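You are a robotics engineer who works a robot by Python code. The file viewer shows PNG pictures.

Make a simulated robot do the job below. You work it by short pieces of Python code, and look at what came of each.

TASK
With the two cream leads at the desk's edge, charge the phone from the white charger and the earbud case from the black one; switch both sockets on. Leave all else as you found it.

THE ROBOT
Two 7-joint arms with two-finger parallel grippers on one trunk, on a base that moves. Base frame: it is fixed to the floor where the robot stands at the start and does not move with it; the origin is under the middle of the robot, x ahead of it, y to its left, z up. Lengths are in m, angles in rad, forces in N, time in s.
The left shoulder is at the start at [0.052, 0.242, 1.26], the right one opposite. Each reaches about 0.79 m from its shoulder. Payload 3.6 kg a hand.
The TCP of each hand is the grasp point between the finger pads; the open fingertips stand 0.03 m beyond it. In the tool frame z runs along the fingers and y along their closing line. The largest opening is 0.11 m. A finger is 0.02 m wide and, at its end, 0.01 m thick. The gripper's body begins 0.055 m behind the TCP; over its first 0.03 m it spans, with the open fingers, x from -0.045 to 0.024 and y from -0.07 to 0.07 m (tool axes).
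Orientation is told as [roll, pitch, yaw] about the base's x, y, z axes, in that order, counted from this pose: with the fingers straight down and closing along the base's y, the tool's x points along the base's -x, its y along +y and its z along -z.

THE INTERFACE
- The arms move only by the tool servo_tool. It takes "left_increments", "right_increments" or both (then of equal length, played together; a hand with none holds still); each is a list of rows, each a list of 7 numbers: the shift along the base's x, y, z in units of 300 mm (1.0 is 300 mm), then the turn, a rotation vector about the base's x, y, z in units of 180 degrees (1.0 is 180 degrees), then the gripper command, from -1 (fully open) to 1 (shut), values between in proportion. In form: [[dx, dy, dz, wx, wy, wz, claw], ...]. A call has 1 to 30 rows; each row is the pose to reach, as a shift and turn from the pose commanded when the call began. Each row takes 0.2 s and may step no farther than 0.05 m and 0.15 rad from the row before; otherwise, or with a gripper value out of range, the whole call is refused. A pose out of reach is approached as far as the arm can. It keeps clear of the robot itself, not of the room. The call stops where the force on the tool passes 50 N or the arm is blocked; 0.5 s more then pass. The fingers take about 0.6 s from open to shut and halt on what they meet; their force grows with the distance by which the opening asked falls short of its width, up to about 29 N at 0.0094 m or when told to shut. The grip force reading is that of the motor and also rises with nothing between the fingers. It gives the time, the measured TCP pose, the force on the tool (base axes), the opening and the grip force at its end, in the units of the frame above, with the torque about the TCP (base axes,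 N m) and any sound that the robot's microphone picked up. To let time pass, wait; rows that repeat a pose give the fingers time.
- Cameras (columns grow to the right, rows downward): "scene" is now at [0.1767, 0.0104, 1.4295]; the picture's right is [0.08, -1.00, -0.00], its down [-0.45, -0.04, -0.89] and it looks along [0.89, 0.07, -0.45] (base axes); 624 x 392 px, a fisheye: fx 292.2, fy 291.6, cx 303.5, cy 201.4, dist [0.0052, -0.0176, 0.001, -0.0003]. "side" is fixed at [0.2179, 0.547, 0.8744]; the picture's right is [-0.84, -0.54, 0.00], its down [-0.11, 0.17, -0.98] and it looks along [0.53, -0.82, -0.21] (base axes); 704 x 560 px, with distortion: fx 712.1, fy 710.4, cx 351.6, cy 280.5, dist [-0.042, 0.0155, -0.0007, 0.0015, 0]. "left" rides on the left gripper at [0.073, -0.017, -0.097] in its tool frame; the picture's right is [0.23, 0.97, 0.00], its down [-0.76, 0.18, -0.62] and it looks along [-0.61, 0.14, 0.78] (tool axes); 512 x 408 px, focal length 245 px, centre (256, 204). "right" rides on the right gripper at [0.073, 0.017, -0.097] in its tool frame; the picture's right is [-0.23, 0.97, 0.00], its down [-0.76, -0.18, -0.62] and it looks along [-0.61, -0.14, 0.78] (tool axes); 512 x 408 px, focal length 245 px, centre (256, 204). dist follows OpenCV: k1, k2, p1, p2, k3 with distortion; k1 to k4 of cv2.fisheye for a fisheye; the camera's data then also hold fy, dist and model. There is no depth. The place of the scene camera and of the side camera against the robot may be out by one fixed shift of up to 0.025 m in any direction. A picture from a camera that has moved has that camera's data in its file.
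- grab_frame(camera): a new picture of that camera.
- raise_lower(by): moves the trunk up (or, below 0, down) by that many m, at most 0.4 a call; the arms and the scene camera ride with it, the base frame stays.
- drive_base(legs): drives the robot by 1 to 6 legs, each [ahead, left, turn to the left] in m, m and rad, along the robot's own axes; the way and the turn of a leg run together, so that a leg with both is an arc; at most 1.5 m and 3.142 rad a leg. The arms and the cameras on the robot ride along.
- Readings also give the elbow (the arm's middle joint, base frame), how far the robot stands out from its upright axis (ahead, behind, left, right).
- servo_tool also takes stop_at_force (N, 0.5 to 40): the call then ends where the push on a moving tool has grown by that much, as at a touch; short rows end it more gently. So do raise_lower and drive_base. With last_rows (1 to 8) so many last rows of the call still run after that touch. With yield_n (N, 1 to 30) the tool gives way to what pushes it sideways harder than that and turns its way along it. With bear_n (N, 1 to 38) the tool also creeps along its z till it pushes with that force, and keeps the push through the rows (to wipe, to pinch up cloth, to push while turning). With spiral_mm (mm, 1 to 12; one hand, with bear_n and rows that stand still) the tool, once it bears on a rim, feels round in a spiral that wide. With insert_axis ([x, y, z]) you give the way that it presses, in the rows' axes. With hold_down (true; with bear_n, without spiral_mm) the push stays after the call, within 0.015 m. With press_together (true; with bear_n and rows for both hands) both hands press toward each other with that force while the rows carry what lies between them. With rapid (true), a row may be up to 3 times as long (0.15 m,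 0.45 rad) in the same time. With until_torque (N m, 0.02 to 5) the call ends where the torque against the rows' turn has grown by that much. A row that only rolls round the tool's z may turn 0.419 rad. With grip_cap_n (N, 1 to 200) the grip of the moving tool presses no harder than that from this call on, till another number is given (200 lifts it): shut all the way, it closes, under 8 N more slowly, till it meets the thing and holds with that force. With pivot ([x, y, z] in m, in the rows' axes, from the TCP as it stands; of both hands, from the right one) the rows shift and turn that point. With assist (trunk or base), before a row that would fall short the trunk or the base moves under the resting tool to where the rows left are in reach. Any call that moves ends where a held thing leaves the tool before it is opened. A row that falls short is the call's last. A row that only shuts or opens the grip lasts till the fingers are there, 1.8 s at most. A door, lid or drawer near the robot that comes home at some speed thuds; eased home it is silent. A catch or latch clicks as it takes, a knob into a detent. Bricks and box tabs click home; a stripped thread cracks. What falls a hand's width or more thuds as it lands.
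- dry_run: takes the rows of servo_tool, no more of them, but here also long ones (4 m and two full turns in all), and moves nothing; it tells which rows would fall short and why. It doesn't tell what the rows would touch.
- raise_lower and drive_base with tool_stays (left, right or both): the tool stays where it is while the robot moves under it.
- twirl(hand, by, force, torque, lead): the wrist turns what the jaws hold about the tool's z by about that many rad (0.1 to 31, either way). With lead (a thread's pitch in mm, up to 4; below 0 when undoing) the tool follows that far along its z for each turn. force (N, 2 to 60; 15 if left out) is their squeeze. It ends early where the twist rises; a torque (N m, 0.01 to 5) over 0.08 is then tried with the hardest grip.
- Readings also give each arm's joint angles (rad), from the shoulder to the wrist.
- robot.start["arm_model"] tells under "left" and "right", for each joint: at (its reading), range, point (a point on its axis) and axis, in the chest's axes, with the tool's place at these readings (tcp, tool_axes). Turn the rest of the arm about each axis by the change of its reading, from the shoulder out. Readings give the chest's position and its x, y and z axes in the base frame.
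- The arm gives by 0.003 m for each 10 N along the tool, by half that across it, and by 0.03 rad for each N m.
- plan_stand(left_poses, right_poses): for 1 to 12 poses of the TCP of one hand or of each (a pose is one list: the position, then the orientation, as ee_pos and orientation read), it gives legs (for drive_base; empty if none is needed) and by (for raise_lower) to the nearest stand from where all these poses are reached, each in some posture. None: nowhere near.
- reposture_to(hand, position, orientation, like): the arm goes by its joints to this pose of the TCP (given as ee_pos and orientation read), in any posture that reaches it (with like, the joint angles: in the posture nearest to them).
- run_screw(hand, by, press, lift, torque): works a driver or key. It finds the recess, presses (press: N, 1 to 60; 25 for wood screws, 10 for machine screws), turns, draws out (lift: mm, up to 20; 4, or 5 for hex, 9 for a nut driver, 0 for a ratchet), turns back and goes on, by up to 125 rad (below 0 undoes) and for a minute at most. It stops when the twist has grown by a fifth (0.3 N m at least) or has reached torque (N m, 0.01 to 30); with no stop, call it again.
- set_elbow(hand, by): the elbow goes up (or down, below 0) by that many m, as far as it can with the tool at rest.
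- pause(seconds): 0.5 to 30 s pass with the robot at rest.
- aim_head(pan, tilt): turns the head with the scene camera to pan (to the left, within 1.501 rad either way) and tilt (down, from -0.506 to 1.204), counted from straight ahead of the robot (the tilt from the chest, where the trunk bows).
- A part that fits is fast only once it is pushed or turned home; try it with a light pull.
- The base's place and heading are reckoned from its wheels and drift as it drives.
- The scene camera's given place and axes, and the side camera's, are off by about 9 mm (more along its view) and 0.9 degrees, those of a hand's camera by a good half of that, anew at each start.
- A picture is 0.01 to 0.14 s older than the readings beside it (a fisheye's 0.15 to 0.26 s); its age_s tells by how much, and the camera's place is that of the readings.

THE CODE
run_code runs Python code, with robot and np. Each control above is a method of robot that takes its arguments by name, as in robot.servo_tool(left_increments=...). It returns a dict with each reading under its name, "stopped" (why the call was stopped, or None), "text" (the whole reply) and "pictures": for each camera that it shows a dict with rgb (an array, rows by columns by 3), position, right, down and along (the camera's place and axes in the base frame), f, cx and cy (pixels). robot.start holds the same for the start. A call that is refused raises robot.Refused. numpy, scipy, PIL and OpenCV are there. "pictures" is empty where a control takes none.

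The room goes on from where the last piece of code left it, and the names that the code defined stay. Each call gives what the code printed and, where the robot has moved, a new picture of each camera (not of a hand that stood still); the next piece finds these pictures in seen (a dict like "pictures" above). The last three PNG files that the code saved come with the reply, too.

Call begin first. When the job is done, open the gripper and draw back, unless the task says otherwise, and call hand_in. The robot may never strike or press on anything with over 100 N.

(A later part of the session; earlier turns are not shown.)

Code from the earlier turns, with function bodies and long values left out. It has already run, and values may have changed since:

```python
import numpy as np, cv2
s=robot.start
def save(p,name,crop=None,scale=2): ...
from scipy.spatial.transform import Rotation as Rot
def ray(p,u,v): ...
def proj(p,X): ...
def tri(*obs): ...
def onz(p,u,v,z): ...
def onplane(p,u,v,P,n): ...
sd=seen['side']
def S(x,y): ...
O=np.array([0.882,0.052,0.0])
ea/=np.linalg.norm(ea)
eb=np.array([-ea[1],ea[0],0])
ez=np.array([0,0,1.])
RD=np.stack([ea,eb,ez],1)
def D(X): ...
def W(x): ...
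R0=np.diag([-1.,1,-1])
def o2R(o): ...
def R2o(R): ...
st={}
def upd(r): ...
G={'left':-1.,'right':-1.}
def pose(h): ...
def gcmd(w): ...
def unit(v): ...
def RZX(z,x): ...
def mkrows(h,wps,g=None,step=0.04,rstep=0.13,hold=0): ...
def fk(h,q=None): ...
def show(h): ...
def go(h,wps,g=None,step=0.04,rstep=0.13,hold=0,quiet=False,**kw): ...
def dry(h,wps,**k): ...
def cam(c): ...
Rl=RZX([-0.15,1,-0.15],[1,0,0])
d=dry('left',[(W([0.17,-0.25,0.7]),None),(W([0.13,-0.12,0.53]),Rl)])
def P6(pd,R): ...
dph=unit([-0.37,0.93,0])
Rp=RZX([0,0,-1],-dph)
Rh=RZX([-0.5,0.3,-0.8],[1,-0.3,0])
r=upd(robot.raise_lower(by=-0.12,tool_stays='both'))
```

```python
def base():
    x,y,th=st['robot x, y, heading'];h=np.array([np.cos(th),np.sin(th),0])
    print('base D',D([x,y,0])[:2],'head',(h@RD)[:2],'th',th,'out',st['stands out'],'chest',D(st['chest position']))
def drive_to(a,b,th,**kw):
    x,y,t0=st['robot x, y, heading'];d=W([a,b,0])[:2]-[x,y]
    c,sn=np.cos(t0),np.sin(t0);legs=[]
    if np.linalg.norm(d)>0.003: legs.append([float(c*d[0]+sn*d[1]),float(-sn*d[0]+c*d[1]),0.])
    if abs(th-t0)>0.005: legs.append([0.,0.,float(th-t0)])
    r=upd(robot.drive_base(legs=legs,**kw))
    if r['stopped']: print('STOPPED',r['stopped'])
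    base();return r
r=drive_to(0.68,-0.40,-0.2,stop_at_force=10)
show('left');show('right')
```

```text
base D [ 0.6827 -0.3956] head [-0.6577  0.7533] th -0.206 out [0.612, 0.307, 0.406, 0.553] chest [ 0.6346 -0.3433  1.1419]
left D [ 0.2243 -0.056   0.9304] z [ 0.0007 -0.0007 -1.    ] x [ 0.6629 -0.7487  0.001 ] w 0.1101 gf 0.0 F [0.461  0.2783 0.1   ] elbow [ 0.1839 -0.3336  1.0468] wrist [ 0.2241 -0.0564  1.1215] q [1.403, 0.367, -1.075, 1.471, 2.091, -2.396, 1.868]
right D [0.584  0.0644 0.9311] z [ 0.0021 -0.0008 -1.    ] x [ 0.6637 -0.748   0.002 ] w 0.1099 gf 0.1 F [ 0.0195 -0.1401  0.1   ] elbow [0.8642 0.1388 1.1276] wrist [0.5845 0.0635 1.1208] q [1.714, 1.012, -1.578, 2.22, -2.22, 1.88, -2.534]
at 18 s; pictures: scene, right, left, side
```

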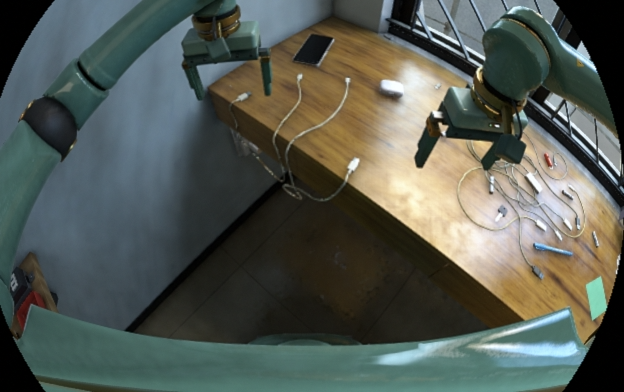

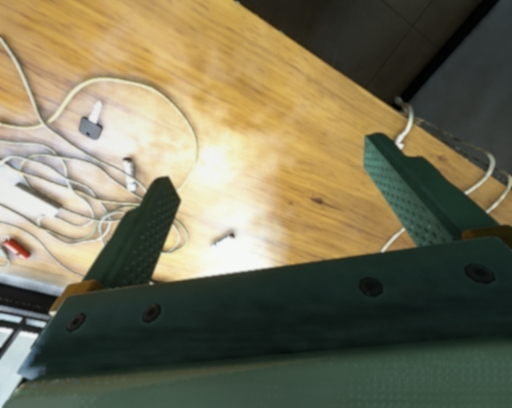

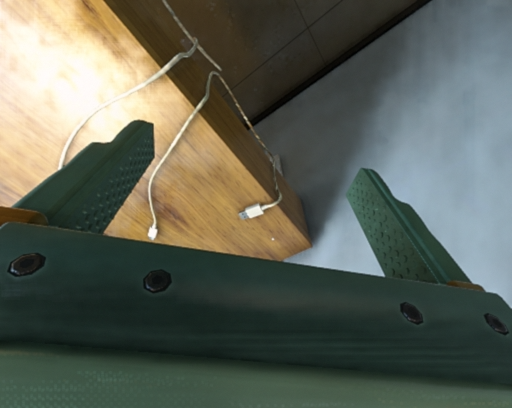

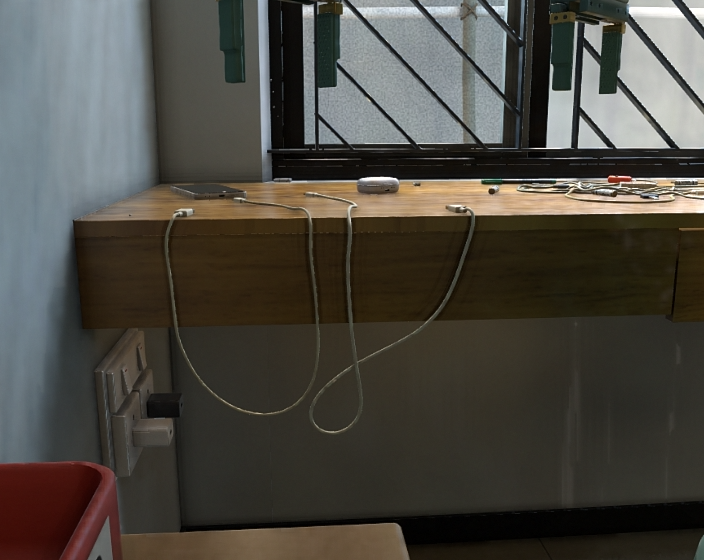

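```python
from scipy.optimize import least_squares
def chest_for(a,b,th,zc):
    x=0.0327+(1.2616-zc)*0.31; pit=0.0893+(1.2616-zc)*0.86
    Rz=Rot.from_euler('z',th).as_matrix()
    return W([a,b,0])+Rz@np.array([x,0,zc]),Rz@Rot.from_euler('y',pit).as_matrix()
AM={h:dict(pt=np.array(s['arm_model'][h]['point']),ax=np.array([unit(a) for a in s['arm_model'][h]['axis']]),at=np.array(s['arm_model'][h]['at']),rg=np.array(s['arm_model'][h]['range']),tcp=np.array(s['arm_model'][h]['tcp']),ta=np.array(s['arm_model'][h]['tool_axes']).T) for h in('left','right')}
def rod(ax,t):
    K=np.array([[0,-ax[2],ax[1]],[ax[2],0,-ax[0]],[-ax[1],ax[0],0]]);return np.eye(3)+np.sin(t)*K+(1-np.cos(t))*K@K
def fk2(h,q,c,C):
    m=AM[h];Rr=C.copy();t=c.copy();pts=[];axs=[]
    for i in range(7):
        pts.append(Rr@m['pt'][i]+t);axs.append(Rr@m['ax'][i])
        Ri=rod(m['ax'][i],q[i]-m['at'][i]);t=Rr@(m['pt'][i]-Ri@m['pt'][i])+t;Rr=Rr@Ri
    pts.append(Rr@m['tcp']+t)
    return np.array(pts),Rr@m['ta'],np.array(axs)
def ik1(h,p,R,c,C,q,it=60):
    rg=AM[h]['rg'];q=np.array(q,float)
    for k in range(it):
        pts,Rt,ax=fk2(h,q,c,C)
        e=np.r_[p-pts[7],0.3*Rot.from_matrix(R@Rt.T).as_rotvec()]
        if np.linalg.norm(e)<5e-4: return q,pts
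        J=np.r_[np.cross(ax,pts[7]-pts[:7]).T,0.3*ax.T]
        dq=J.T@np.linalg.solve(J@J.T+1e-3*np.eye(6),e)
        dq*=min(1,0.5/np.abs(dq).max());q=np.clip(q+dq,rg[:,0]+0.03,rg[:,1]-0.03)
    return None,np.linalg.norm(e)
rng=np.random.default_rng(0)
def iks(h,pd,R,cC=None,n=12):
    c,C=cC if cC is not None else (np.array(st['chest position']),np.array(st['chest axes']).T)
    out=[];rg=AM[h]['rg']
    for k in range(n):
        q0=st[h+'_joint angles'] if k==0 else rng.uniform(rg[:,0]*0.8,rg[:,1]*0.8)
        q,pts=ik1(h,W(pd),R,c,C,q0)
        if q is not None: out.append((q,D(pts[3]),D(pts[5]),np.min(np.minimum(q-rg[:,0],rg[:,1]-q)),k))
    return out
def reach(h,pd,R,cC):
    c,C=cC; sh=c+C@AM[h]['pt'][1]; wr=W(pd)-0.19*R[:,2]
    return round(float(np.linalg.norm(sh-wr)),3)
print([reach('left',[0.1972,-0.2712,0.7835],R0,chest_for(0.735,-0.49,0,1.2616))])
print([D(onplane(sd,698,548,W([0,b,0]),eb)) for b in(-0.3,-0.25,-0.2)])
sc=seen['scene']
print([D(onz(sc,305,333,z)) for z in (0.3,0.5,0.55,0.6)])
t=np.radians(30)
Rp=RZX(dph*np.sin(t)+[0,0,-np.cos(t)],-dph)
Rh=RZX([-0.7,0.1,-0.7],[1,-0.1,0])
for a,b,th in [(0.68,-0.4,-0.2),(0.6,-0.33,-0.2),(0.55,-0.3,-0.2),(0.55,-0.3,0),(0.55,-0.3,-0.4),(0.5,-0.28,-0.2)]:
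  for zc in (1.14,1.05):
    cC=chest_for(a,b,th,zc)
    print(a,b,th,zc,reach('left',[0.145,0.20,0.80],Rp,cC),reach('right',[0.12,0.32,0.80],Rh,cC))
```

```text
[0.591]
[array([ 0.5555, -0.3   ,  0.5389]), array([ 0.5882, -0.25  ,  0.505 ]), array([ 0.6209, -0.2   ,  0.4712])]
[array([ 0.5528, -0.2446,  0.3   ]), array([ 0.5546, -0.2481,  0.5   ]), array([ 0.5551, -0.2489,  0.55  ]), array([ 0.5555, -0.2498,  0.6   ])]
0.68 -0.4 -0.2 1.14 0.68 0.753
0.68 -0.4 -0.2 1.05 0.637 0.706
0.6 -0.33 -0.2 1.14 0.59 0.651
0.6 -0.33 -0.2 1.05 0.545 0.601
0.55 -0.3 -0.2 1.14 0.549 0.597
0.55 -0.3 -0.2 1.05 0.503 0.545
0.55 -0.3 0 1.14 0.597 0.551
0.55 -0.3 0 1.05 0.556 0.498
0.55 -0.3 -0.4 1.14 0.5 0.645
0.55 -0.3 -0.4 1.05 0.451 0.596
0.5 -0.28 -0.2 1.14 0.521 0.55
0.5 -0.28 -0.2 1.05 0.475 0.496
at 18 s; pictures: none, as the robot has not moved
```

```python
Rv=RZX([0,0.5,-0.866],[0.3,-1,0])
go('left',[(W([0.32,0.02,0.92]),Rv)])
r=upd(robot.set_elbow(hand='left',by=-0.12));print(r['stopped']);show('left')
```

```text
left D [0.3197 0.0204 0.9198] z [ 0.0022  0.5006 -0.8657] x [ 0.3326 -0.8167 -0.4715] w 0.1101 gf 0.0 F [-0.1011 -0.2996  0.4   ] elbow [ 0.2389 -0.3229  0.9603] wrist [ 0.3202 -0.0756  1.0845] q [1.091, 0.199, -0.89, 1.728, 1.34, -1.936, 1.304]
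None
left D [0.3195 0.0206 0.9196] z [ 0.0064  0.5014 -0.8652] x [ 0.325  -0.8193 -0.4724] w 0.1101 gf 0.1 F [-0.2235 -0.9592 -0.4   ] elbow [ 0.3851 -0.2916  0.9009] wrist [ 0.3184 -0.0759  1.0838] q [0.771, -0.255, -0.36, 1.728, 1.016, -2.339, 0.988]
at 21 s; pictures: scene, left, side
```

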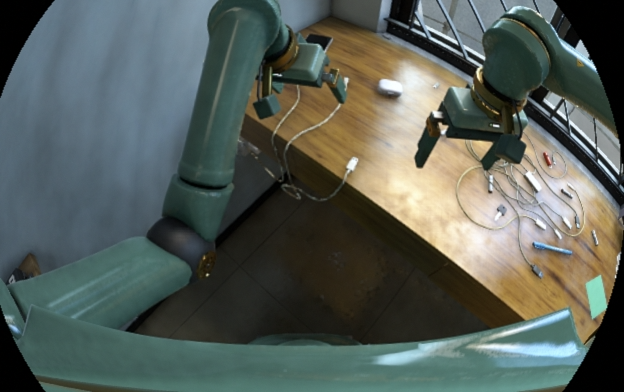

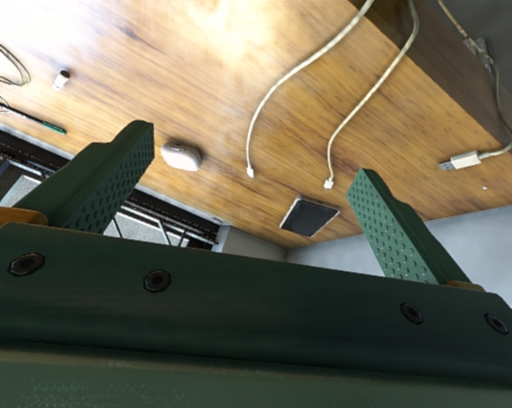

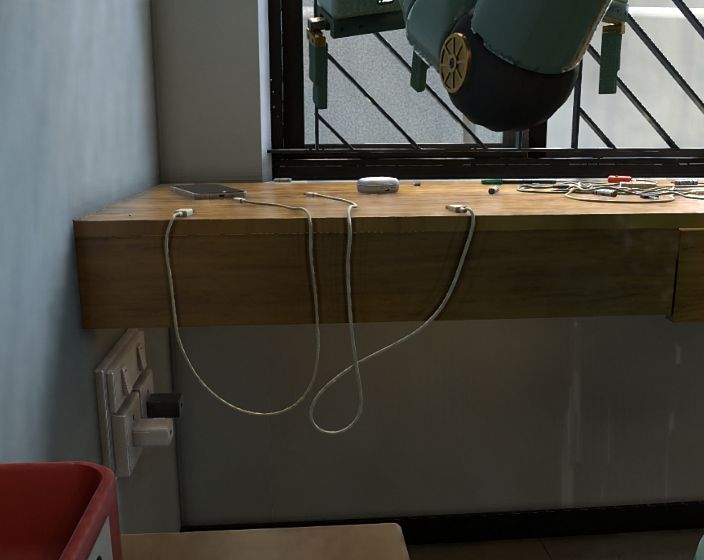

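```python
r=drive_to(0.55,-0.31,-0.2,stop_at_force=10)
show('left');show('right')
def hsave(p,name,crop=None,scale=2,gain=None):
    "hand picture, turned upright (180 deg); crop in upright px"
    im=p['rgb'][::-1,::-1].copy()
    if gain: im=(255*np.clip(im/255.*gain,0,1)).astype(np.uint8)
    save(im,name,crop,scale)
hsave(cam('left'),'a.png')
```

```text
base D [ 0.5469 -0.3138] head [-0.6592  0.752 ] th -0.204 out [0.596, 0.313, 0.307, 0.552] chest [ 0.5019 -0.2588  1.1411]
left D [0.1885 0.1056 0.9195] z [ 0.0069  0.5014 -0.8652] x [ 0.3242 -0.8196 -0.4724] w 0.1101 gf 0.0 F [ 0.1206  0.1596 -0.3   ] elbow [ 0.2501 -0.2059  0.9029] wrist [0.1874 0.0096 1.0846] q [0.771, -0.255, -0.361, 1.728, 1.016, -2.339, 0.988]
right D [0.4526 0.1486 0.9308] z [ 0.0007  0.0007 -1.    ] x [ 0.6622 -0.7494  0.    ] w 0.1099 gf 0.1 F [ 0.1029  0.7996 -0.6   ] elbow [0.7296 0.2236 1.1299] wrist [0.4524 0.1476 1.1212] q [1.716, 1.012, -1.576, 2.222, -2.22, 1.881, -2.534]
at 25 s; pictures: scene, right, left, side, a.png
```

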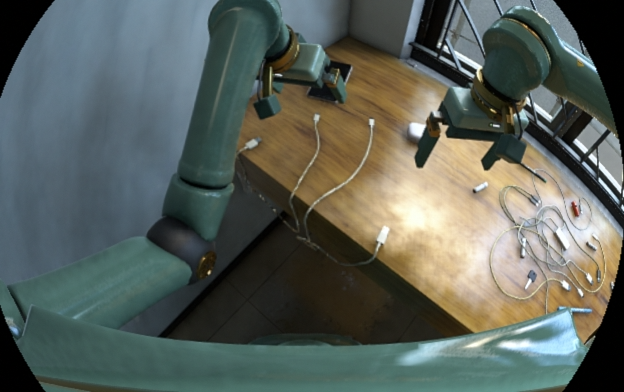

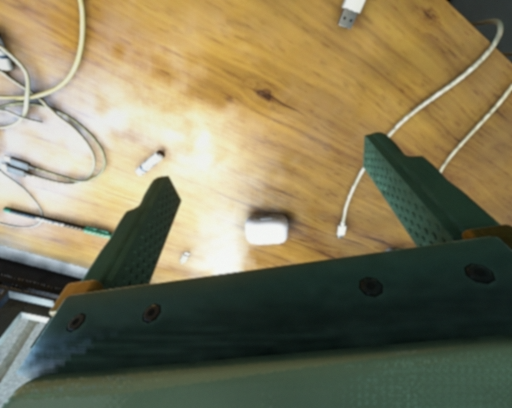

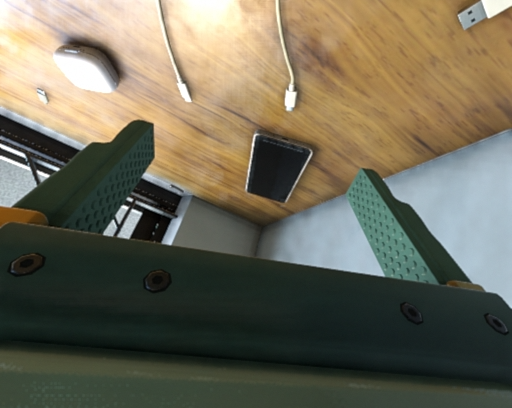

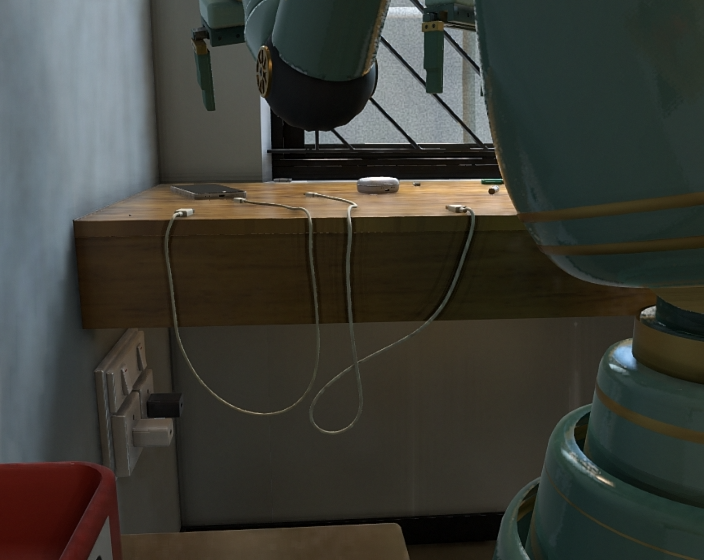

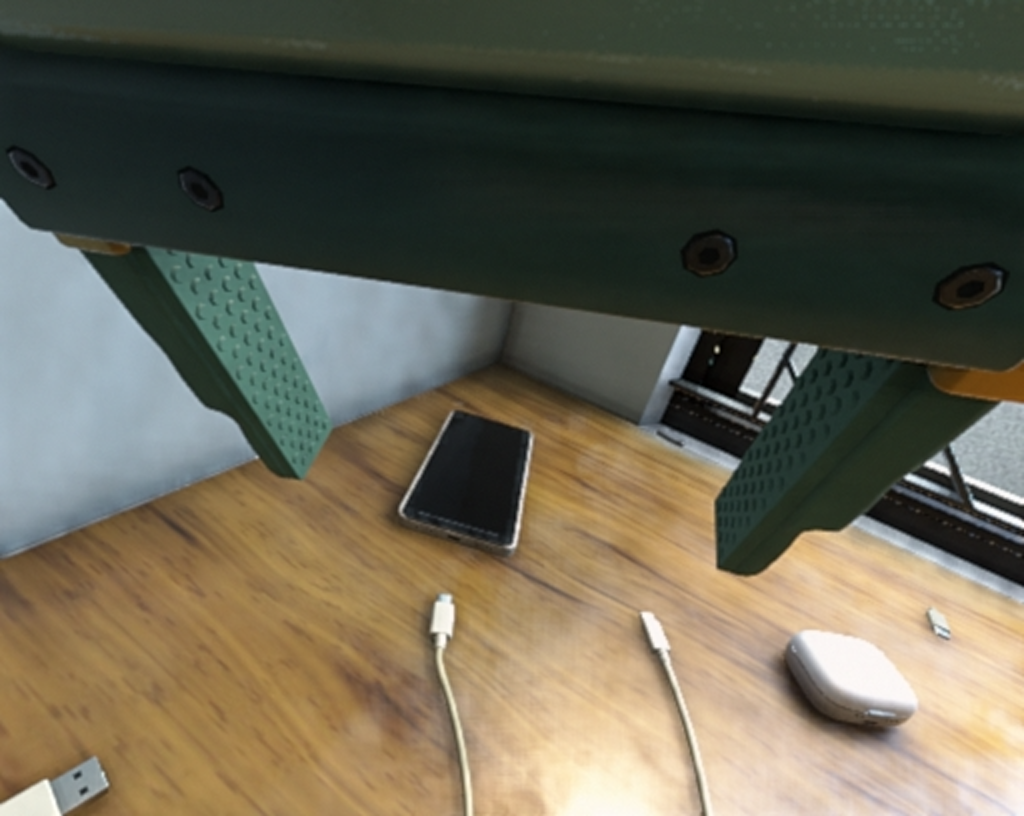

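```python
L0=cam('left')
def Rt(d,t):
    "fingers lean: pointing along horizontal d by t from vertical; camera behind"
    d=unit([d[0],d[1],0]);t=np.radians(t)
    return RZX(d*np.sin(t)+np.array([0,0,-np.cos(t)]),-d*np.cos(t)+np.array([0,0,-np.sin(t)]))
go('left',[(W([0.16,0.17,0.85]),Rt([-0.25,1],20))])
L1=cam('left');hsave(L1,'a.png',(156,170,356,370),5)
```

```text
left D [0.1599 0.1687 0.8502] z [-0.0902  0.3309 -0.9393] x [ 0.2285 -0.9112 -0.3429] w 0.1101 gf 0.0 F [-0.0603 -0.0798  0.1   ] elbow [ 0.2125 -0.1728  0.9525] wrist [0.1771 0.105  1.0301] q [1.018, -0.215, -0.543, 1.14, 0.853, -1.946, 0.773]
at 26 s; pictures: scene, left, side, a.png
```

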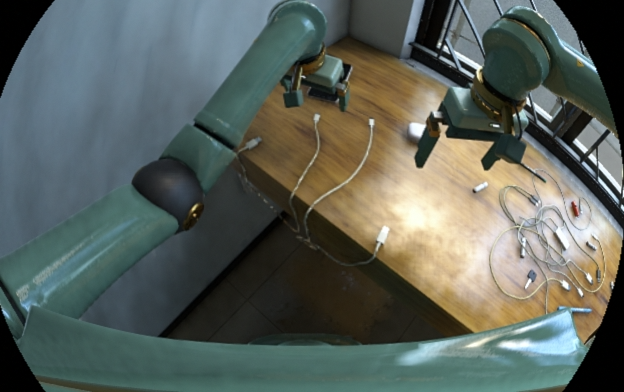

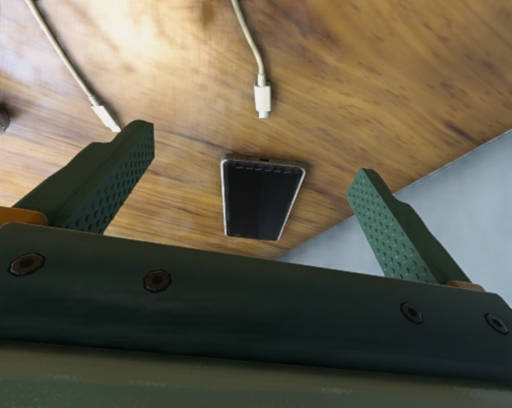

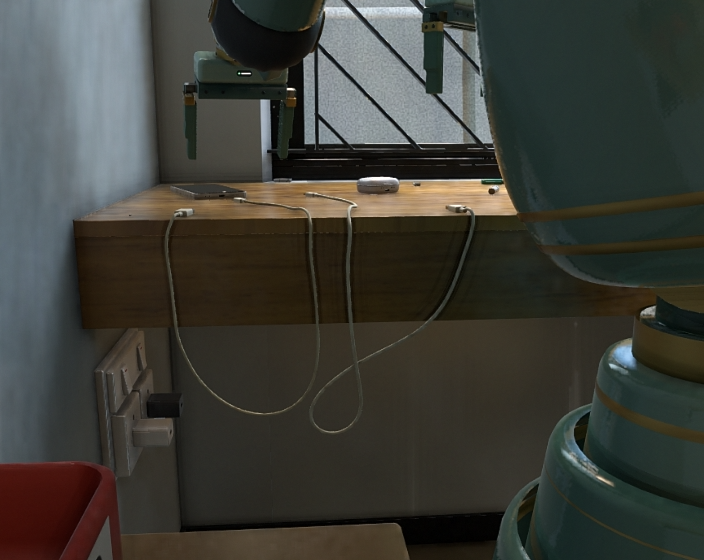

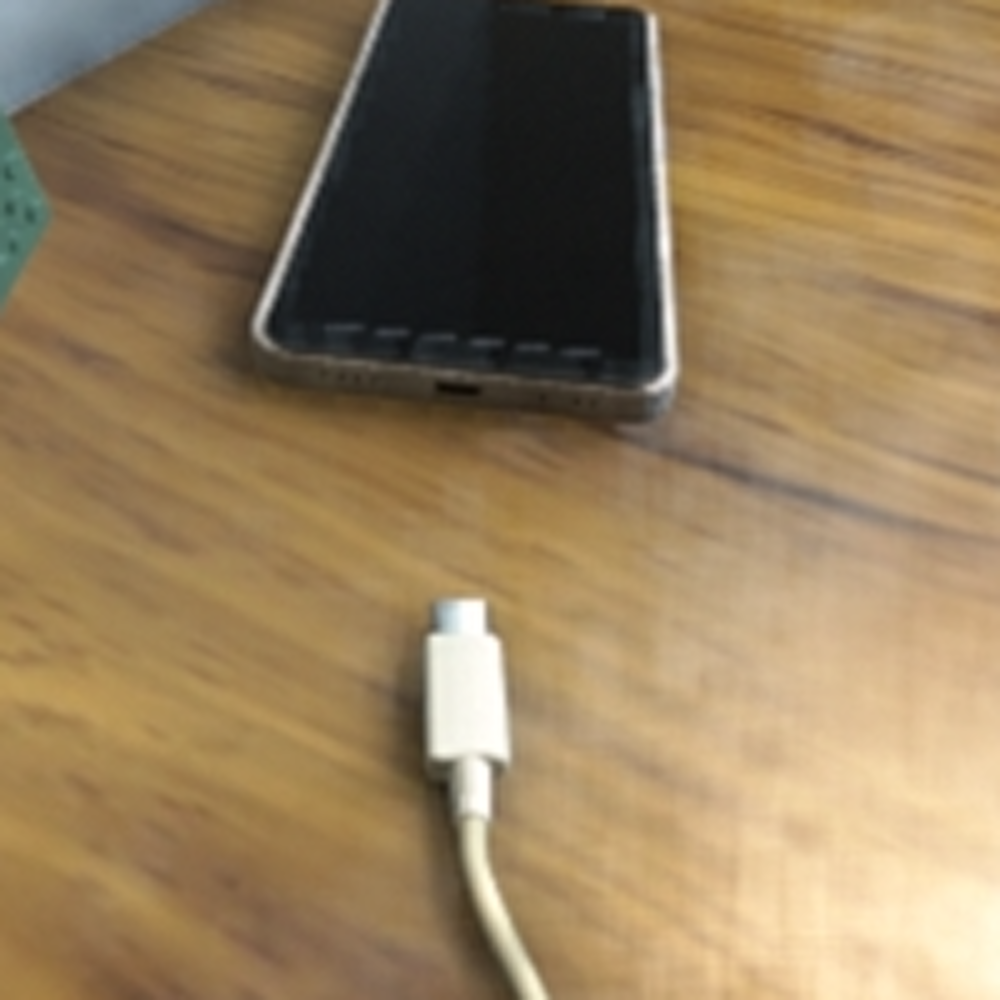

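```python
CAL={'left':[],'right':[]}
def snap(h,keep=False):
    r=robot.grab_frame(camera=h);p=r['pictures'][h]
    p['tp'],p['tR']=pose(h);p['hand']=h
    if keep: CAL[h].append(p)
    return p
snap('left',1)
go('right',[(W([0.58,0.12,0.93]),None)])
go('left',[(W([0.26,0.23,0.85]),Rt([-0.25,1],20))])
L2=snap('left',1);hsave(L2,'a.png',(156,170,356,370),5)
go('left',[(W([0.35,0.25,0.84]),Rt([-0.3,1],40))])
L3=snap('left',1);hsave(L3,'b.png',(156,170,356,370),5)
```

```text
right D [0.5553 0.1283 0.9284] z [ 0.0021 -0.0008 -1.    ] x [ 0.6622 -0.7494  0.002 ] w 0.1099 gf 0.1 F [1.1029 0.796  0.1   ] elbow [0.8413 0.1807 1.1313] wrist [0.5542 0.1268 1.1191] q [1.7, 1.379, -1.588, 2.512, -2.232, 1.861, -2.599]
left D [0.2615 0.2303 0.8498] z [-0.0859  0.3232 -0.9424] x [ 0.2311 -0.9137 -0.3344] w 0.1101 gf 0.1 F [-0.0798  0.0603 -0.4   ] elbow [ 0.25  -0.118  1.022] wrist [0.2772 0.1688 1.0286] q [1.269, -0.403, -0.906, 0.7, 0.97, -1.637, 0.904]
left D [0.3472 0.2514 0.8413] z [-0.1819  0.6204 -0.7629] x [ 0.2157 -0.7318 -0.6465] w 0.1101 gf 0.0 F [-0.1188  0.3404  0.9   ] elbow [ 0.2709 -0.1349  0.9826] wrist [0.3812 0.1327 0.986 ] q [1.121, -0.415, -1.183, 0.927, 0.6, -1.365, 1.213]
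at 30 s; pictures: scene, right, left, side, a.png, b.png
```

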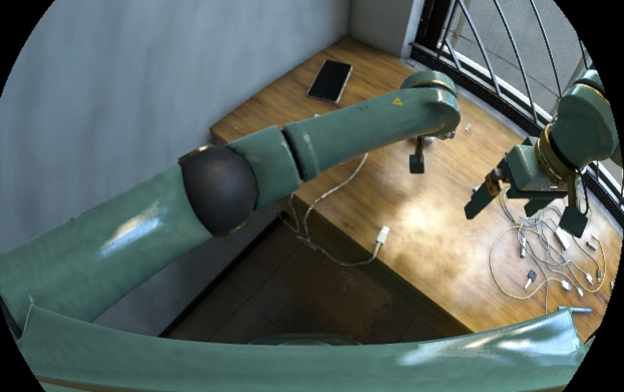

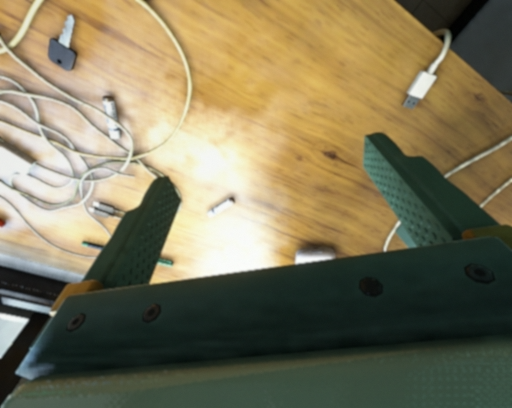

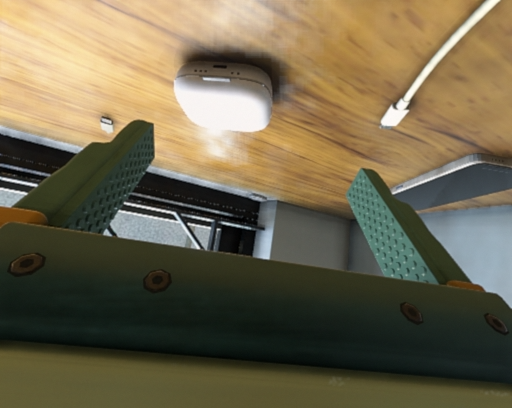

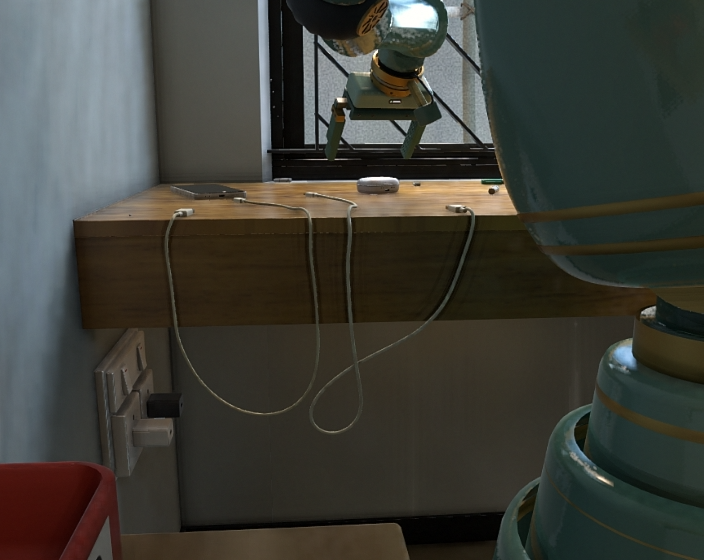

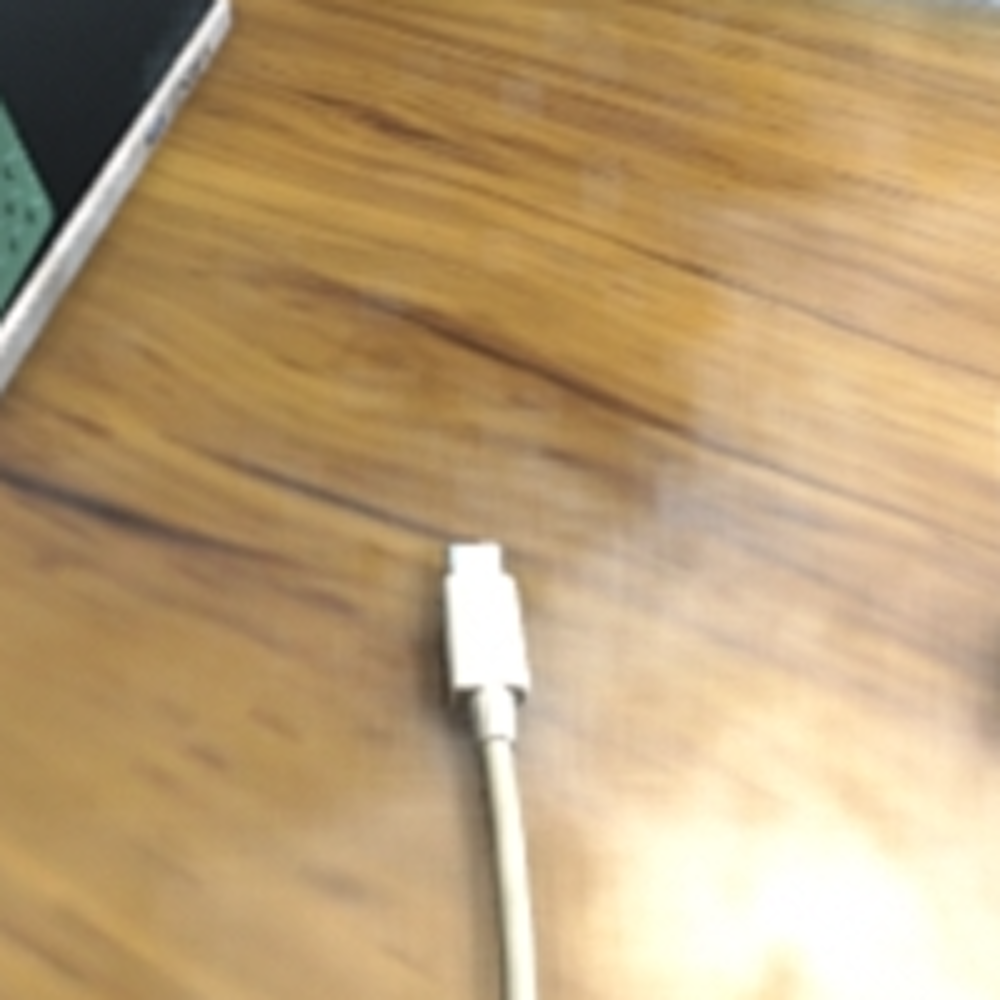

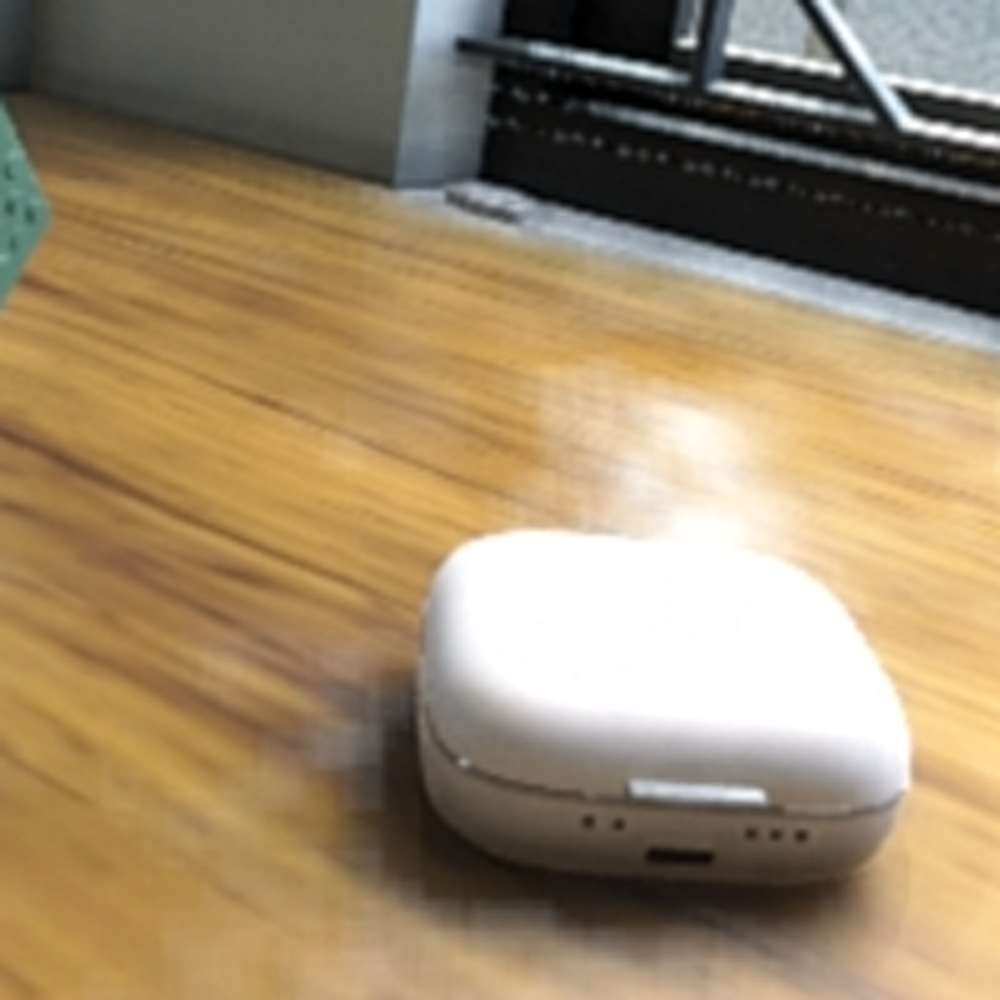

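```python
def rollz(R,deg): return R@Rot.from_euler('z',deg,degrees=True).as_matrix()
def rollx(R,deg): return R@Rot.from_euler('x',deg,degrees=True).as_matrix()
views=[([0.25,0.16,0.86],Rt([0.6,1],10)),([0.2,0.14,0.85],Rt([1,0.5],5)),([0.22,0.13,0.86],Rt([0,1],-10)),([0.2,0.15,0.86],rollx(Rt([0,1],10),20)),([0.2,0.15,0.86],rollx(Rt([0,1],10),-20)),([0.19,0.14,0.85],Rt([-1,0.8],10)),([0.17,0.14,0.85],Rt([-1,0.2],0)),([0.19,0.16,0.84],Rt([-0.3,1],35)),([0.2,0.12,0.92],Rt([-0.3,1],0)),([0.2,0.18,0.83],Rt([-0.3,1],5))]
for pd,R in views:
    go('left',[(W(pd),R)],hold=2,quiet=True)
    p,Rr=pose('left');print(D(p),np.degrees(Rot.from_matrix(Rr@R.T).magnitude()).round(2),D(st['left_elbow']))
    snap('left',1)
    if D(st['left_elbow'])[0]<0.12: break
```

```text
[0.2524 0.1581 0.8587] 0.24 [ 0.181  -0.1491  1.0035]
[0.1994 0.1408 0.8508] 0.39 [ 0.1651 -0.1554  1.0126]
[0.2185 0.1316 0.8578] 0.51 [ 0.2029 -0.1251  1.0411]
[0.1997 0.149  0.8625] 0.28 [ 0.1521 -0.1717  1.0028]
[0.1994 0.1488 0.858 ] 0.58 [ 0.1742 -0.1541  1.0064]
[0.1904 0.1415 0.8505] 0.66 [ 0.1688 -0.1605  0.9947]
[0.1701 0.14   0.8512] 0.62 [ 0.1767 -0.1464  1.0163]
[0.1909 0.1598 0.8385] 0.58 [ 0.1247 -0.215   0.9662]
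[0.1998 0.1205 0.9213] 0.55 [ 0.1368 -0.1577  1.0537]
[0.1988 0.18   0.8291] 0.53 [ 0.2046 -0.1247  1.037 ]
at 48 s; pictures: scene, left, side
```

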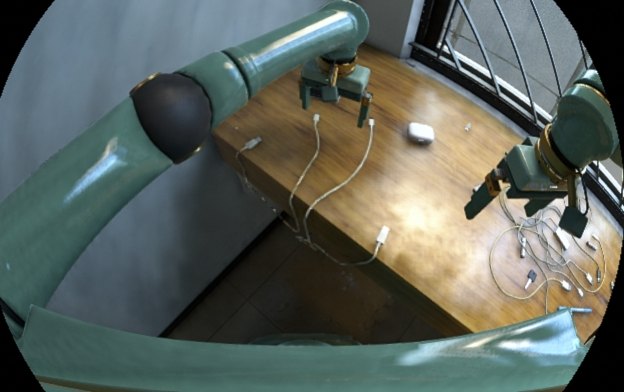

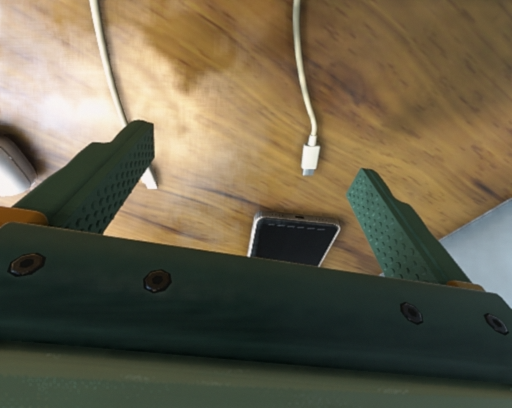

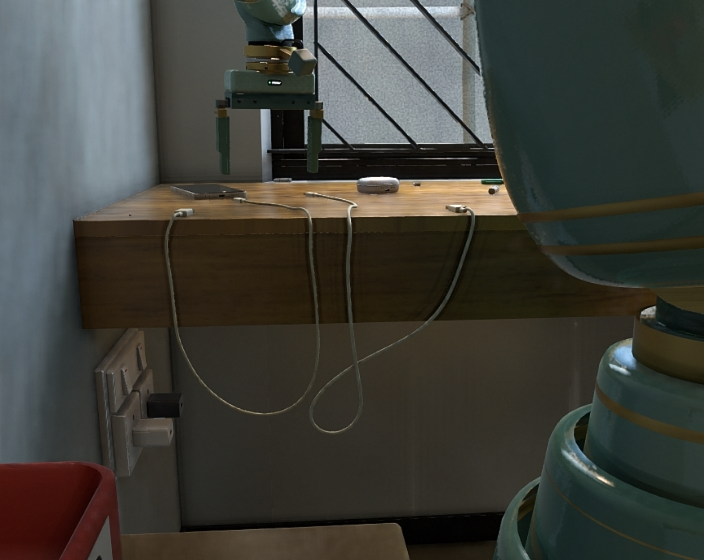

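```python
def nomT(h):
    sg=1 if h=='left' else -1
    p=s['pictures'][h];Rr=o2R(s[h+'_orientation'])
    M=Rr.T@np.stack([p['right'],p['down'],p['along']],1);U,_,Vt=np.linalg.svd(M)
    return Rr.T@(p['position']-np.array(s[h+'_ee_pos'])),U@Vt
NOM={h:nomT(h) for h in('left','right')}
COR={'left':np.zeros(6),'right':np.zeros(6)}
def fix(p,cor=None):
    "picture with corrected camera pose"
    h=p['hand'];cor=COR[h] if cor is None else cor
    M=np.stack([p['right'],p['down'],p['along']],1);U,_,Vt=np.linalg.svd(M);M=U@Vt
    Rtool=M@NOM[h][1].T
    M2=M@Rot.from_rotvec(cor[3:6]).as_matrix()
    q=dict(p);q['position']=p['position']+Rtool@cor[:3];q['right'],q['down'],q['along']=M2.T
    return q
def handmask(h):
    m=np.ones((408,512),np.uint8)
    if h=='left':
        cv2.fillPoly(m,[np.array([[0,200],[85,135],[135,112],[162,118],[162,165],[115,228],[375,265],[338,195],[360,160],[385,168],[480,275],[512,290],[512,408],[0,408]])],0)
    else:
        cv2.fillPoly(m,[np.array([[0,330],[60,280],[115,210],[155,168],[175,170],[188,200],[165,275],[405,238],[355,165],[358,128],[390,125],[435,155],[512,225],[512,408],[0,408]])],0)
    return m
def rect(p,z,a0,a1,b0,b1,res=0.0005,mask=None):
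    A,B=np.meshgrid(np.arange(a0,a1,res),np.arange(b1,b0,-res))
    X=O+A.reshape(-1,1)*ea+B.reshape(-1,1)*eb+z*ez
    uv=proj(p,X).astype(np.float32).reshape(*A.shape,2)
    im=cv2.remap(p['rgb'],uv[...,0],uv[...,1],cv2.INTER_CUBIC)
    if mask is None: return im
    mk=cv2.remap(mask,uv[...,0],uv[...,1],cv2.INTER_NEAREST)
    dist=np.linalg.norm(X-p['position'],axis=1).reshape(A.shape)
    mk[(((X-p['position'])@p['along']).reshape(A.shape)<0.02)|(dist>0.3)]=0
    return im,mk,uv
def matches(P,z,box,pw=20,sr=24,res=0.0006):
    Rs=[]
    for p in P:
        im,mk,uv=rect(fix(p),z,*box,res=res,mask=handmask(p['hand']))
        f=im.astype(np.float32)+5
        wood=((f[...,0]-f[...,2])/f[...,0]>0.27)&(f[...,0]>70)&(f[...,0]<255)
        bad=cv2.dilate((~wood).astype(np.uint8),np.ones((7,7)))
        g=np.log(f[...,1]);g=cv2.GaussianBlur(g,(0,0),1.2)-cv2.GaussianBlur(g,(0,0),5)
        ok=cv2.erode(((mk>0)&(bad==0)).astype(np.uint8),np.ones((2*pw+1,2*pw+1)),borderValue=0)
        Rs.append((g,ok,uv))
    out=[]
    for i in range(len(P)):
        g,ok,uv=Rs[i]
        pts=cv2.goodFeaturesToTrack(g,60,0.02,22,mask=ok,blockSize=25)
        if pts is None: continue
        for x,y in pts[:,0].astype(int):
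            T=g[y-pw:y+pw+1,x-pw:x+pw+1]
            for j in range(len(P)):
                if j==i or not Rs[j][1][y,x]: continue
                g2=Rs[j][0];y0=y-pw-sr;x0=x-pw-sr
                if y0<0 or x0<0 or y+pw+sr>=g2.shape[0] or x+pw+sr>=g2.shape[1]: continue
                c=cv2.matchTemplate(g2[y0:y+pw+sr+1,x0:x+pw+sr+1],T,cv2.TM_CCOEFF_NORMED)
                _,mx,_,(cx,cy)=cv2.minMaxLoc(c)
                if mx<0.8 or cx in(0,2*sr) or cy in(0,2*sr): continue
                gx=(c[cy,cx+1]-c[cy,cx-1])/2;gy=(c[cy+1,cx]-c[cy-1,cx])/2
                H=np.array([[c[cy,cx+1]+c[cy,cx-1]-2*mx,(c[cy+1,cx+1]+c[cy-1,cx-1]-c[cy+1,cx-1]-c[cy-1,cx+1])/4],[0,c[cy+1,cx]+c[cy-1,cx]-2*mx]]);H[1,0]=H[0,1]
                if np.linalg.eigvalsh(H)[1]>-0.008: continue
                dd=-np.linalg.solve(H,[gx,gy])
                if np.abs(dd).max()>1: continue
                xx,yy=x+cx-sr+dd[0],y+cy-sr+dd[1]
                u2=cv2.remap(Rs[j][2],np.float32([[xx]]),np.float32([[yy]]),cv2.INTER_LINEAR)[0,0]
                out.append((i,j,*uv[y,x],*u2))
    return np.array(out)
def solve_cal(P,M,z0,free=None):
    hs=sorted(set(p['hand'] for p in P));I=M[:,0].astype(int);J=M[:,1].astype(int)
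    def res(x):
        F=[fix(p,x[1+6*hs.index(p['hand']):7+6*hs.index(p['hand'])]) for p in P]
        pos=np.array([f['position'] for f in F]);Ms=np.array([np.stack([f['right'],f['down'],f['along']],1) for f in F])
        def hit(K,uv):
            d=np.einsum('nij,nj->ni',Ms[K],np.c_[(uv[:,0]-256)/245.1,(uv[:,1]-204)/245.1,np.ones(len(K))])
            return (pos[K]+d*((x[0]-pos[K][:,2])/d[:,2])[:,None])[:,:2]
        return ((hit(I,M[:,2:4])-hit(J,M[:,4:6]))*1000).ravel()
    x0=np.r_[z0,np.concatenate([COR[h] for h in hs])]
    r=least_squares(res,x0,loss='soft_l1',f_scale=0.3,x_scale=0.001)
    print('n',len(M),'med res mm',np.median(np.abs(res(x0))),'->',np.median(np.abs(r.fun)),'x',r.x, 'sd',np.sqrt(np.diag(np.linalg.inv(r.jac.T@r.jac)))*0.5)
    for k,h in enumerate(hs): COR[h]=r.x[1+6*k:7+6*k]
    return r.x[0]
ZD=0.77
for it in range(3):
    M=matches(CAL['left'],ZD,(0.02,0.4,0.01,0.38),sr=24 if it==0 else 8)
    ZD=solve_cal(CAL['left'],M,ZD)
print(np.bincount(M[:,0].astype(int)))
```

```text
n 1390 med res mm 3.843698112257765 -> 0.5625853733124686 x [ 0.7608 -0.0105 -0.0019  0.0052  0.0058  0.0093  0.0059] sd [0.0001 0.0001 0.0001 0.0001 0.0005 0.0005 0.0004]
n 1787 med res mm 0.5953215133949405 -> 0.5752554964901929 x [ 0.7603 -0.0103 -0.0012  0.0057  0.0057  0.0067  0.0054] sd [0.0001 0.0001 0.0001 0.0001 0.0004 0.0005 0.0003]
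n 1739 med res mm 0.5795842239569304 -> 0.5696360231097208 x [ 0.7602 -0.0103 -0.0013  0.0058  0.0054  0.0072  0.0056] sd [0.0001 0.0001 0.0001 0.0001 0.0004 0.0005 0.0003]
[156  82  20  56  37 141 111 194 227 218 182 162 153]
at 48 s; pictures: none, as the robot has not moved
```

```python
def toolcam(h,cor=None):
    cor=COR[h] if cor is None else cor
    M=NOM[h][1]@Rot.from_rotvec(cor[3:6]).as_matrix()
    return dict(position=NOM[h][0]+cor[:3],right=M[:,0],down=M[:,1],along=M[:,2],f=245.1,cx=256.,cy=204.)
print(NOM)
tips=np.array([[0.01,0.055,0.03],[-0.01,0.055,0.03],[0.01,-0.055,0.03],[-0.01,-0.055,0.03]])
print(proj(toolcam('left',np.zeros(6)),tips),proj(toolcam('left'),tips))
print(proj(toolcam('right',np.zeros(6)),tips))
p=CAL['left'][-1]
save(p,'a.png',(110,100,190,180),10);save(p,'b.png',(320,150,400,230),10)
for p in CAL['left'][:4]:
    print(p['tR'].T@(p['position']-p['tp']))
```

```text
{'left': (array([ 0.0722, -0.0177, -0.096 ]), array([[ 0.2269, -0.7606, -0.6083],
       [ 0.9739,  0.1762,  0.1429],
       [-0.0015, -0.6249,  0.7807]])), 'right': (array([ 0.071 ,  0.015 , -0.0974]), array([[-0.2269, -0.7615, -0.6072],
       [ 0.9739, -0.1758, -0.1434],
       [ 0.0025, -0.6239,  0.7815]]))}
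[[350.4027 172.7845]
 [336.1642 198.6574]
 [161.1365 132.7351]
 [161.4288 164.8576]] [[361.8549 164.1742]
 [345.7818 192.6418]
 [157.7947 120.2403]
 [158.3294 156.2417]]
[[355.4823 128.9775]
 [354.8111 161.4526]
 [165.7033 169.3737]
 [179.6136 195.5326]]
[ 0.0721 -0.0166 -0.0965]
[ 0.0711 -0.016  -0.0962]
[ 0.0727 -0.0165 -0.0956]
[ 0.0718 -0.0156 -0.096 ]
at 48 s; pictures: a.png, b.png
```

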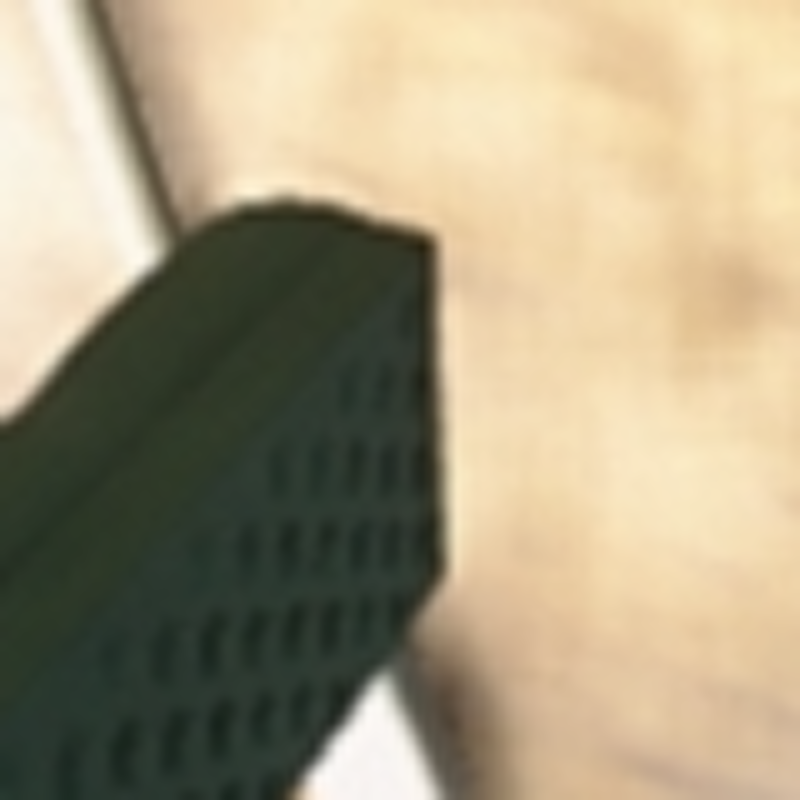

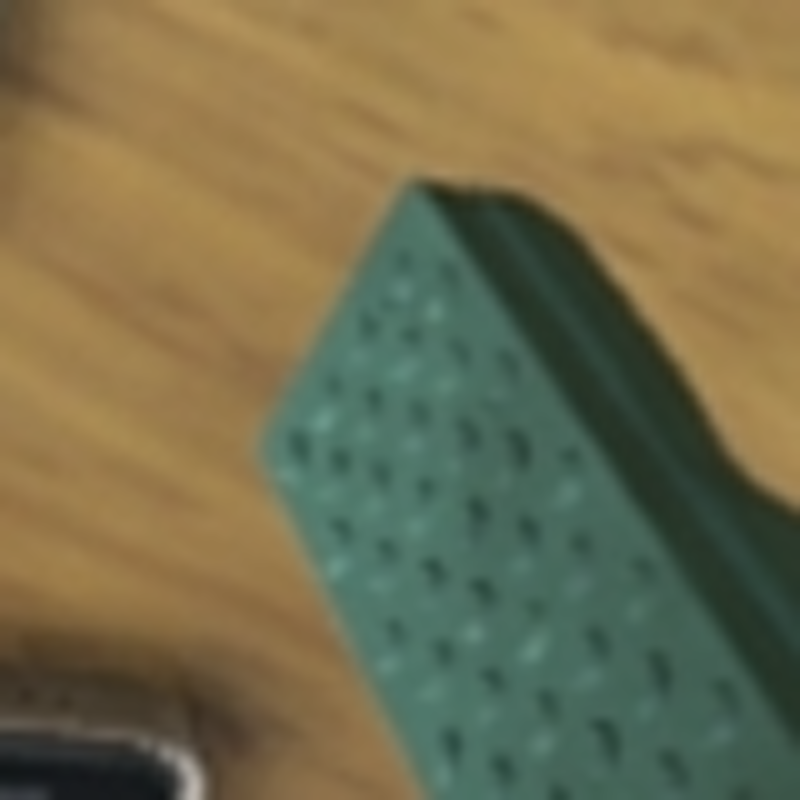

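```python
def camM(p):
    M=np.stack([p['right'],p['down'],p['along']],1);U,_,Vt=np.linalg.svd(M);return U@Vt
for h in ['left']:
    offs=np.array([p['tR'].T@(p['position']-p['tp']) for p in CAL[h]]);print(offs.mean(0),offs.std(0))
    rs=np.array([Rot.from_matrix(NOM[h][1].T@p['tR'].T@camM(p)).as_rotvec() for p in CAL[h]]);print(rs.mean(0),rs.std(0))
FING={'left':np.array([[361.0,167.3],[345.2,194.7],[153.1,123.3],[154.1,156.7]])}
def ba(P,M,z0,useF=True,sp=0.0006,sr=0.002):
    h=P[0]['hand'];I=M[:,0].astype(int);J=M[:,1].astype(int);n=len(P)
    def cams(x):
        tc=toolcam(h,x[1:7]);Mc=np.stack([tc['right'],tc['down'],tc['along']],1)
        e=x[9:].reshape(n,6);pos=[];Ms=[]
        for p,d in zip(P,e):
            Rr=Rot.from_rotvec(d[3:]).as_matrix()@p['tR'];pos.append(p['tp']+d[:3]+Rr@tc['position']);Ms.append(Rr@Mc)
        return np.array(pos),np.array(Ms),tc,e
    def res(x):
        pos,Ms,tc,e=cams(x)
        def hit(K,uv):
            d=np.einsum('nij,nj->ni',Ms[K],np.c_[(uv[:,0]-255.5)/245.1,(uv[:,1]-203.5)/245.1,np.ones(len(K))])
            return (pos[K]+d*((x[0]-pos[K][:,2])/d[:,2])[:,None])[:,:2]
        r1=((hit(I,M[:,2:4])-hit(J,M[:,4:6]))*1000).ravel()/0.6
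        r1=np.sign(r1)*np.sqrt(2*0.09*(np.sqrt(1+r1**2/0.09)-1))
        tp=np.array([[x[7],0.055,x[8]],[-x[7],0.055,x[8]],[x[7],-0.055,x[8]],[-x[7],-0.055,x[8]]])
        r2=(proj(tc,tp)-0.5-FING[h]).ravel()/(0.7 if useF else 1000)
        return np.r_[r1,r2,(e[:,:3]/sp).ravel(),(e[:,3:]/sr).ravel(),(x[7]-0.01)/0.001,(x[8]-0.03)/0.001]
    x0=np.r_[z0,COR[h],0.01,0.03,np.zeros(6*n)]
    r=least_squares(res,x0,x_scale=0.001)
    print('res',np.median(np.abs(r.fun[:2*len(M)]))*0.6,'x',r.x[:9],'sd',np.sqrt(np.diag(np.linalg.inv(r.jac.T@r.jac)))[:9]);print('fing',r.fun[2*len(M):2*len(M)+8])
    e=r.x[9:].reshape(n,6);print('pert',e.std(0))
    return r.x,cams(r.x)
x1,c1=ba(CAL['left'],M,ZD,False)
x2,c2=ba(CAL['left'],M,ZD,True)
print(x2[9:].reshape(-1,6)*1000)
print(np.array([p['position']-p['tp']-p['tR']@offs.mean(0) for p in CAL['left']])*1000)
```

```text
[ 0.0723 -0.0168 -0.0961] [0.0009 0.0007 0.0009]
[ 0.0024 -0.0005 -0.0005] [0.0012 0.0013 0.0011]
res 0.06706034365498992 x [ 0.7593 -0.0079  0.0015  0.0067  0.0045 -0.0022  0.0038  0.01    0.03  ] sd [0.0008 0.0004 0.0004 0.0007 0.001  0.0018 0.0016 0.001  0.001 ]
fing [-0.003  -0.0004 -0.0029  0.0004  0.0006  0.0004  0.0007  0.0024]
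pert [0.0005 0.0005 0.0006 0.0008 0.0009 0.0006]
res 0.06744423250662947 x [ 0.76   -0.0089  0.0013  0.0068  0.0045 -0.0021  0.0034  0.0095  0.0289] sd [0.0007 0.0002 0.0003 0.0006 0.001  0.0017 0.0014 0.0002 0.0006]
fing [-1.9361  0.095  -1.1848 -0.2744  0.416   0.4356  0.4673  1.5383]
pert [0.0007 0.0005 0.0006 0.0008 0.001  0.0006]
[[-0.1549  0.173   0.0762 -0.2958  0.9991 -1.1735]
 [ 0.9232  0.0038  0.0312 -0.6558 -0.3263 -0.3361]
 [-0.1513  0.405  -0.4187  0.6703  1.3801  0.0637]
 [ 0.8366  0.4492  0.5244  0.6662 -2.1308  1.101 ]
 [ 1.111   0.2024 -0.2589 -0.7419 -0.3912 -0.4857]
 [-0.6275  0.201   1.1267 -0.366   0.6218 -0.4647]
 [-0.039   0.1903 -0.6549  0.8104 -0.2303  0.339 ]
 [ 0.0919 -1.2741  0.4498 -0.2318 -0.0676 -0.2119]
 [-0.4048 -0.2044  0.4888  1.7836 -1.2096 -0.0897]
 [-0.634  -0.4694 -0.5775 -1.1677  0.418  -0.222 ]
 [ 0.2118  0.0526 -0.0994 -1.3609 -0.8557  0.9586]
 [ 0.2361 -0.2148 -1.3011 -0.2342 -0.2351 -0.7522]
 [-1.3995  0.4858  0.6141  0.2843  1.6838  0.7164]]
[[ 0.2154  0.1495  0.3974]
 [ 1.3855 -0.0362  0.4433]
 [ 0.2661  0.2403 -0.6055]
 [ 1.2104 -0.3879 -0.1074]
 [ 0.6853 -0.5045 -0.1067]
 [-1.2478 -0.491   2.0907]
 [-0.862  -0.7947 -1.271 ]
 [ 1.0374 -1.5127  1.5381]
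 [-1.5428  0.2096  0.8871]
 [-0.7112 -0.4221 -0.4792]
 [-0.3121 -0.6696 -0.5023]
 [-0.2552 -1.2776 -1.2457]
 [-0.8692  0.6495 -0.096 ]]
at 48 s; pictures: none, as the robot has not moved
```

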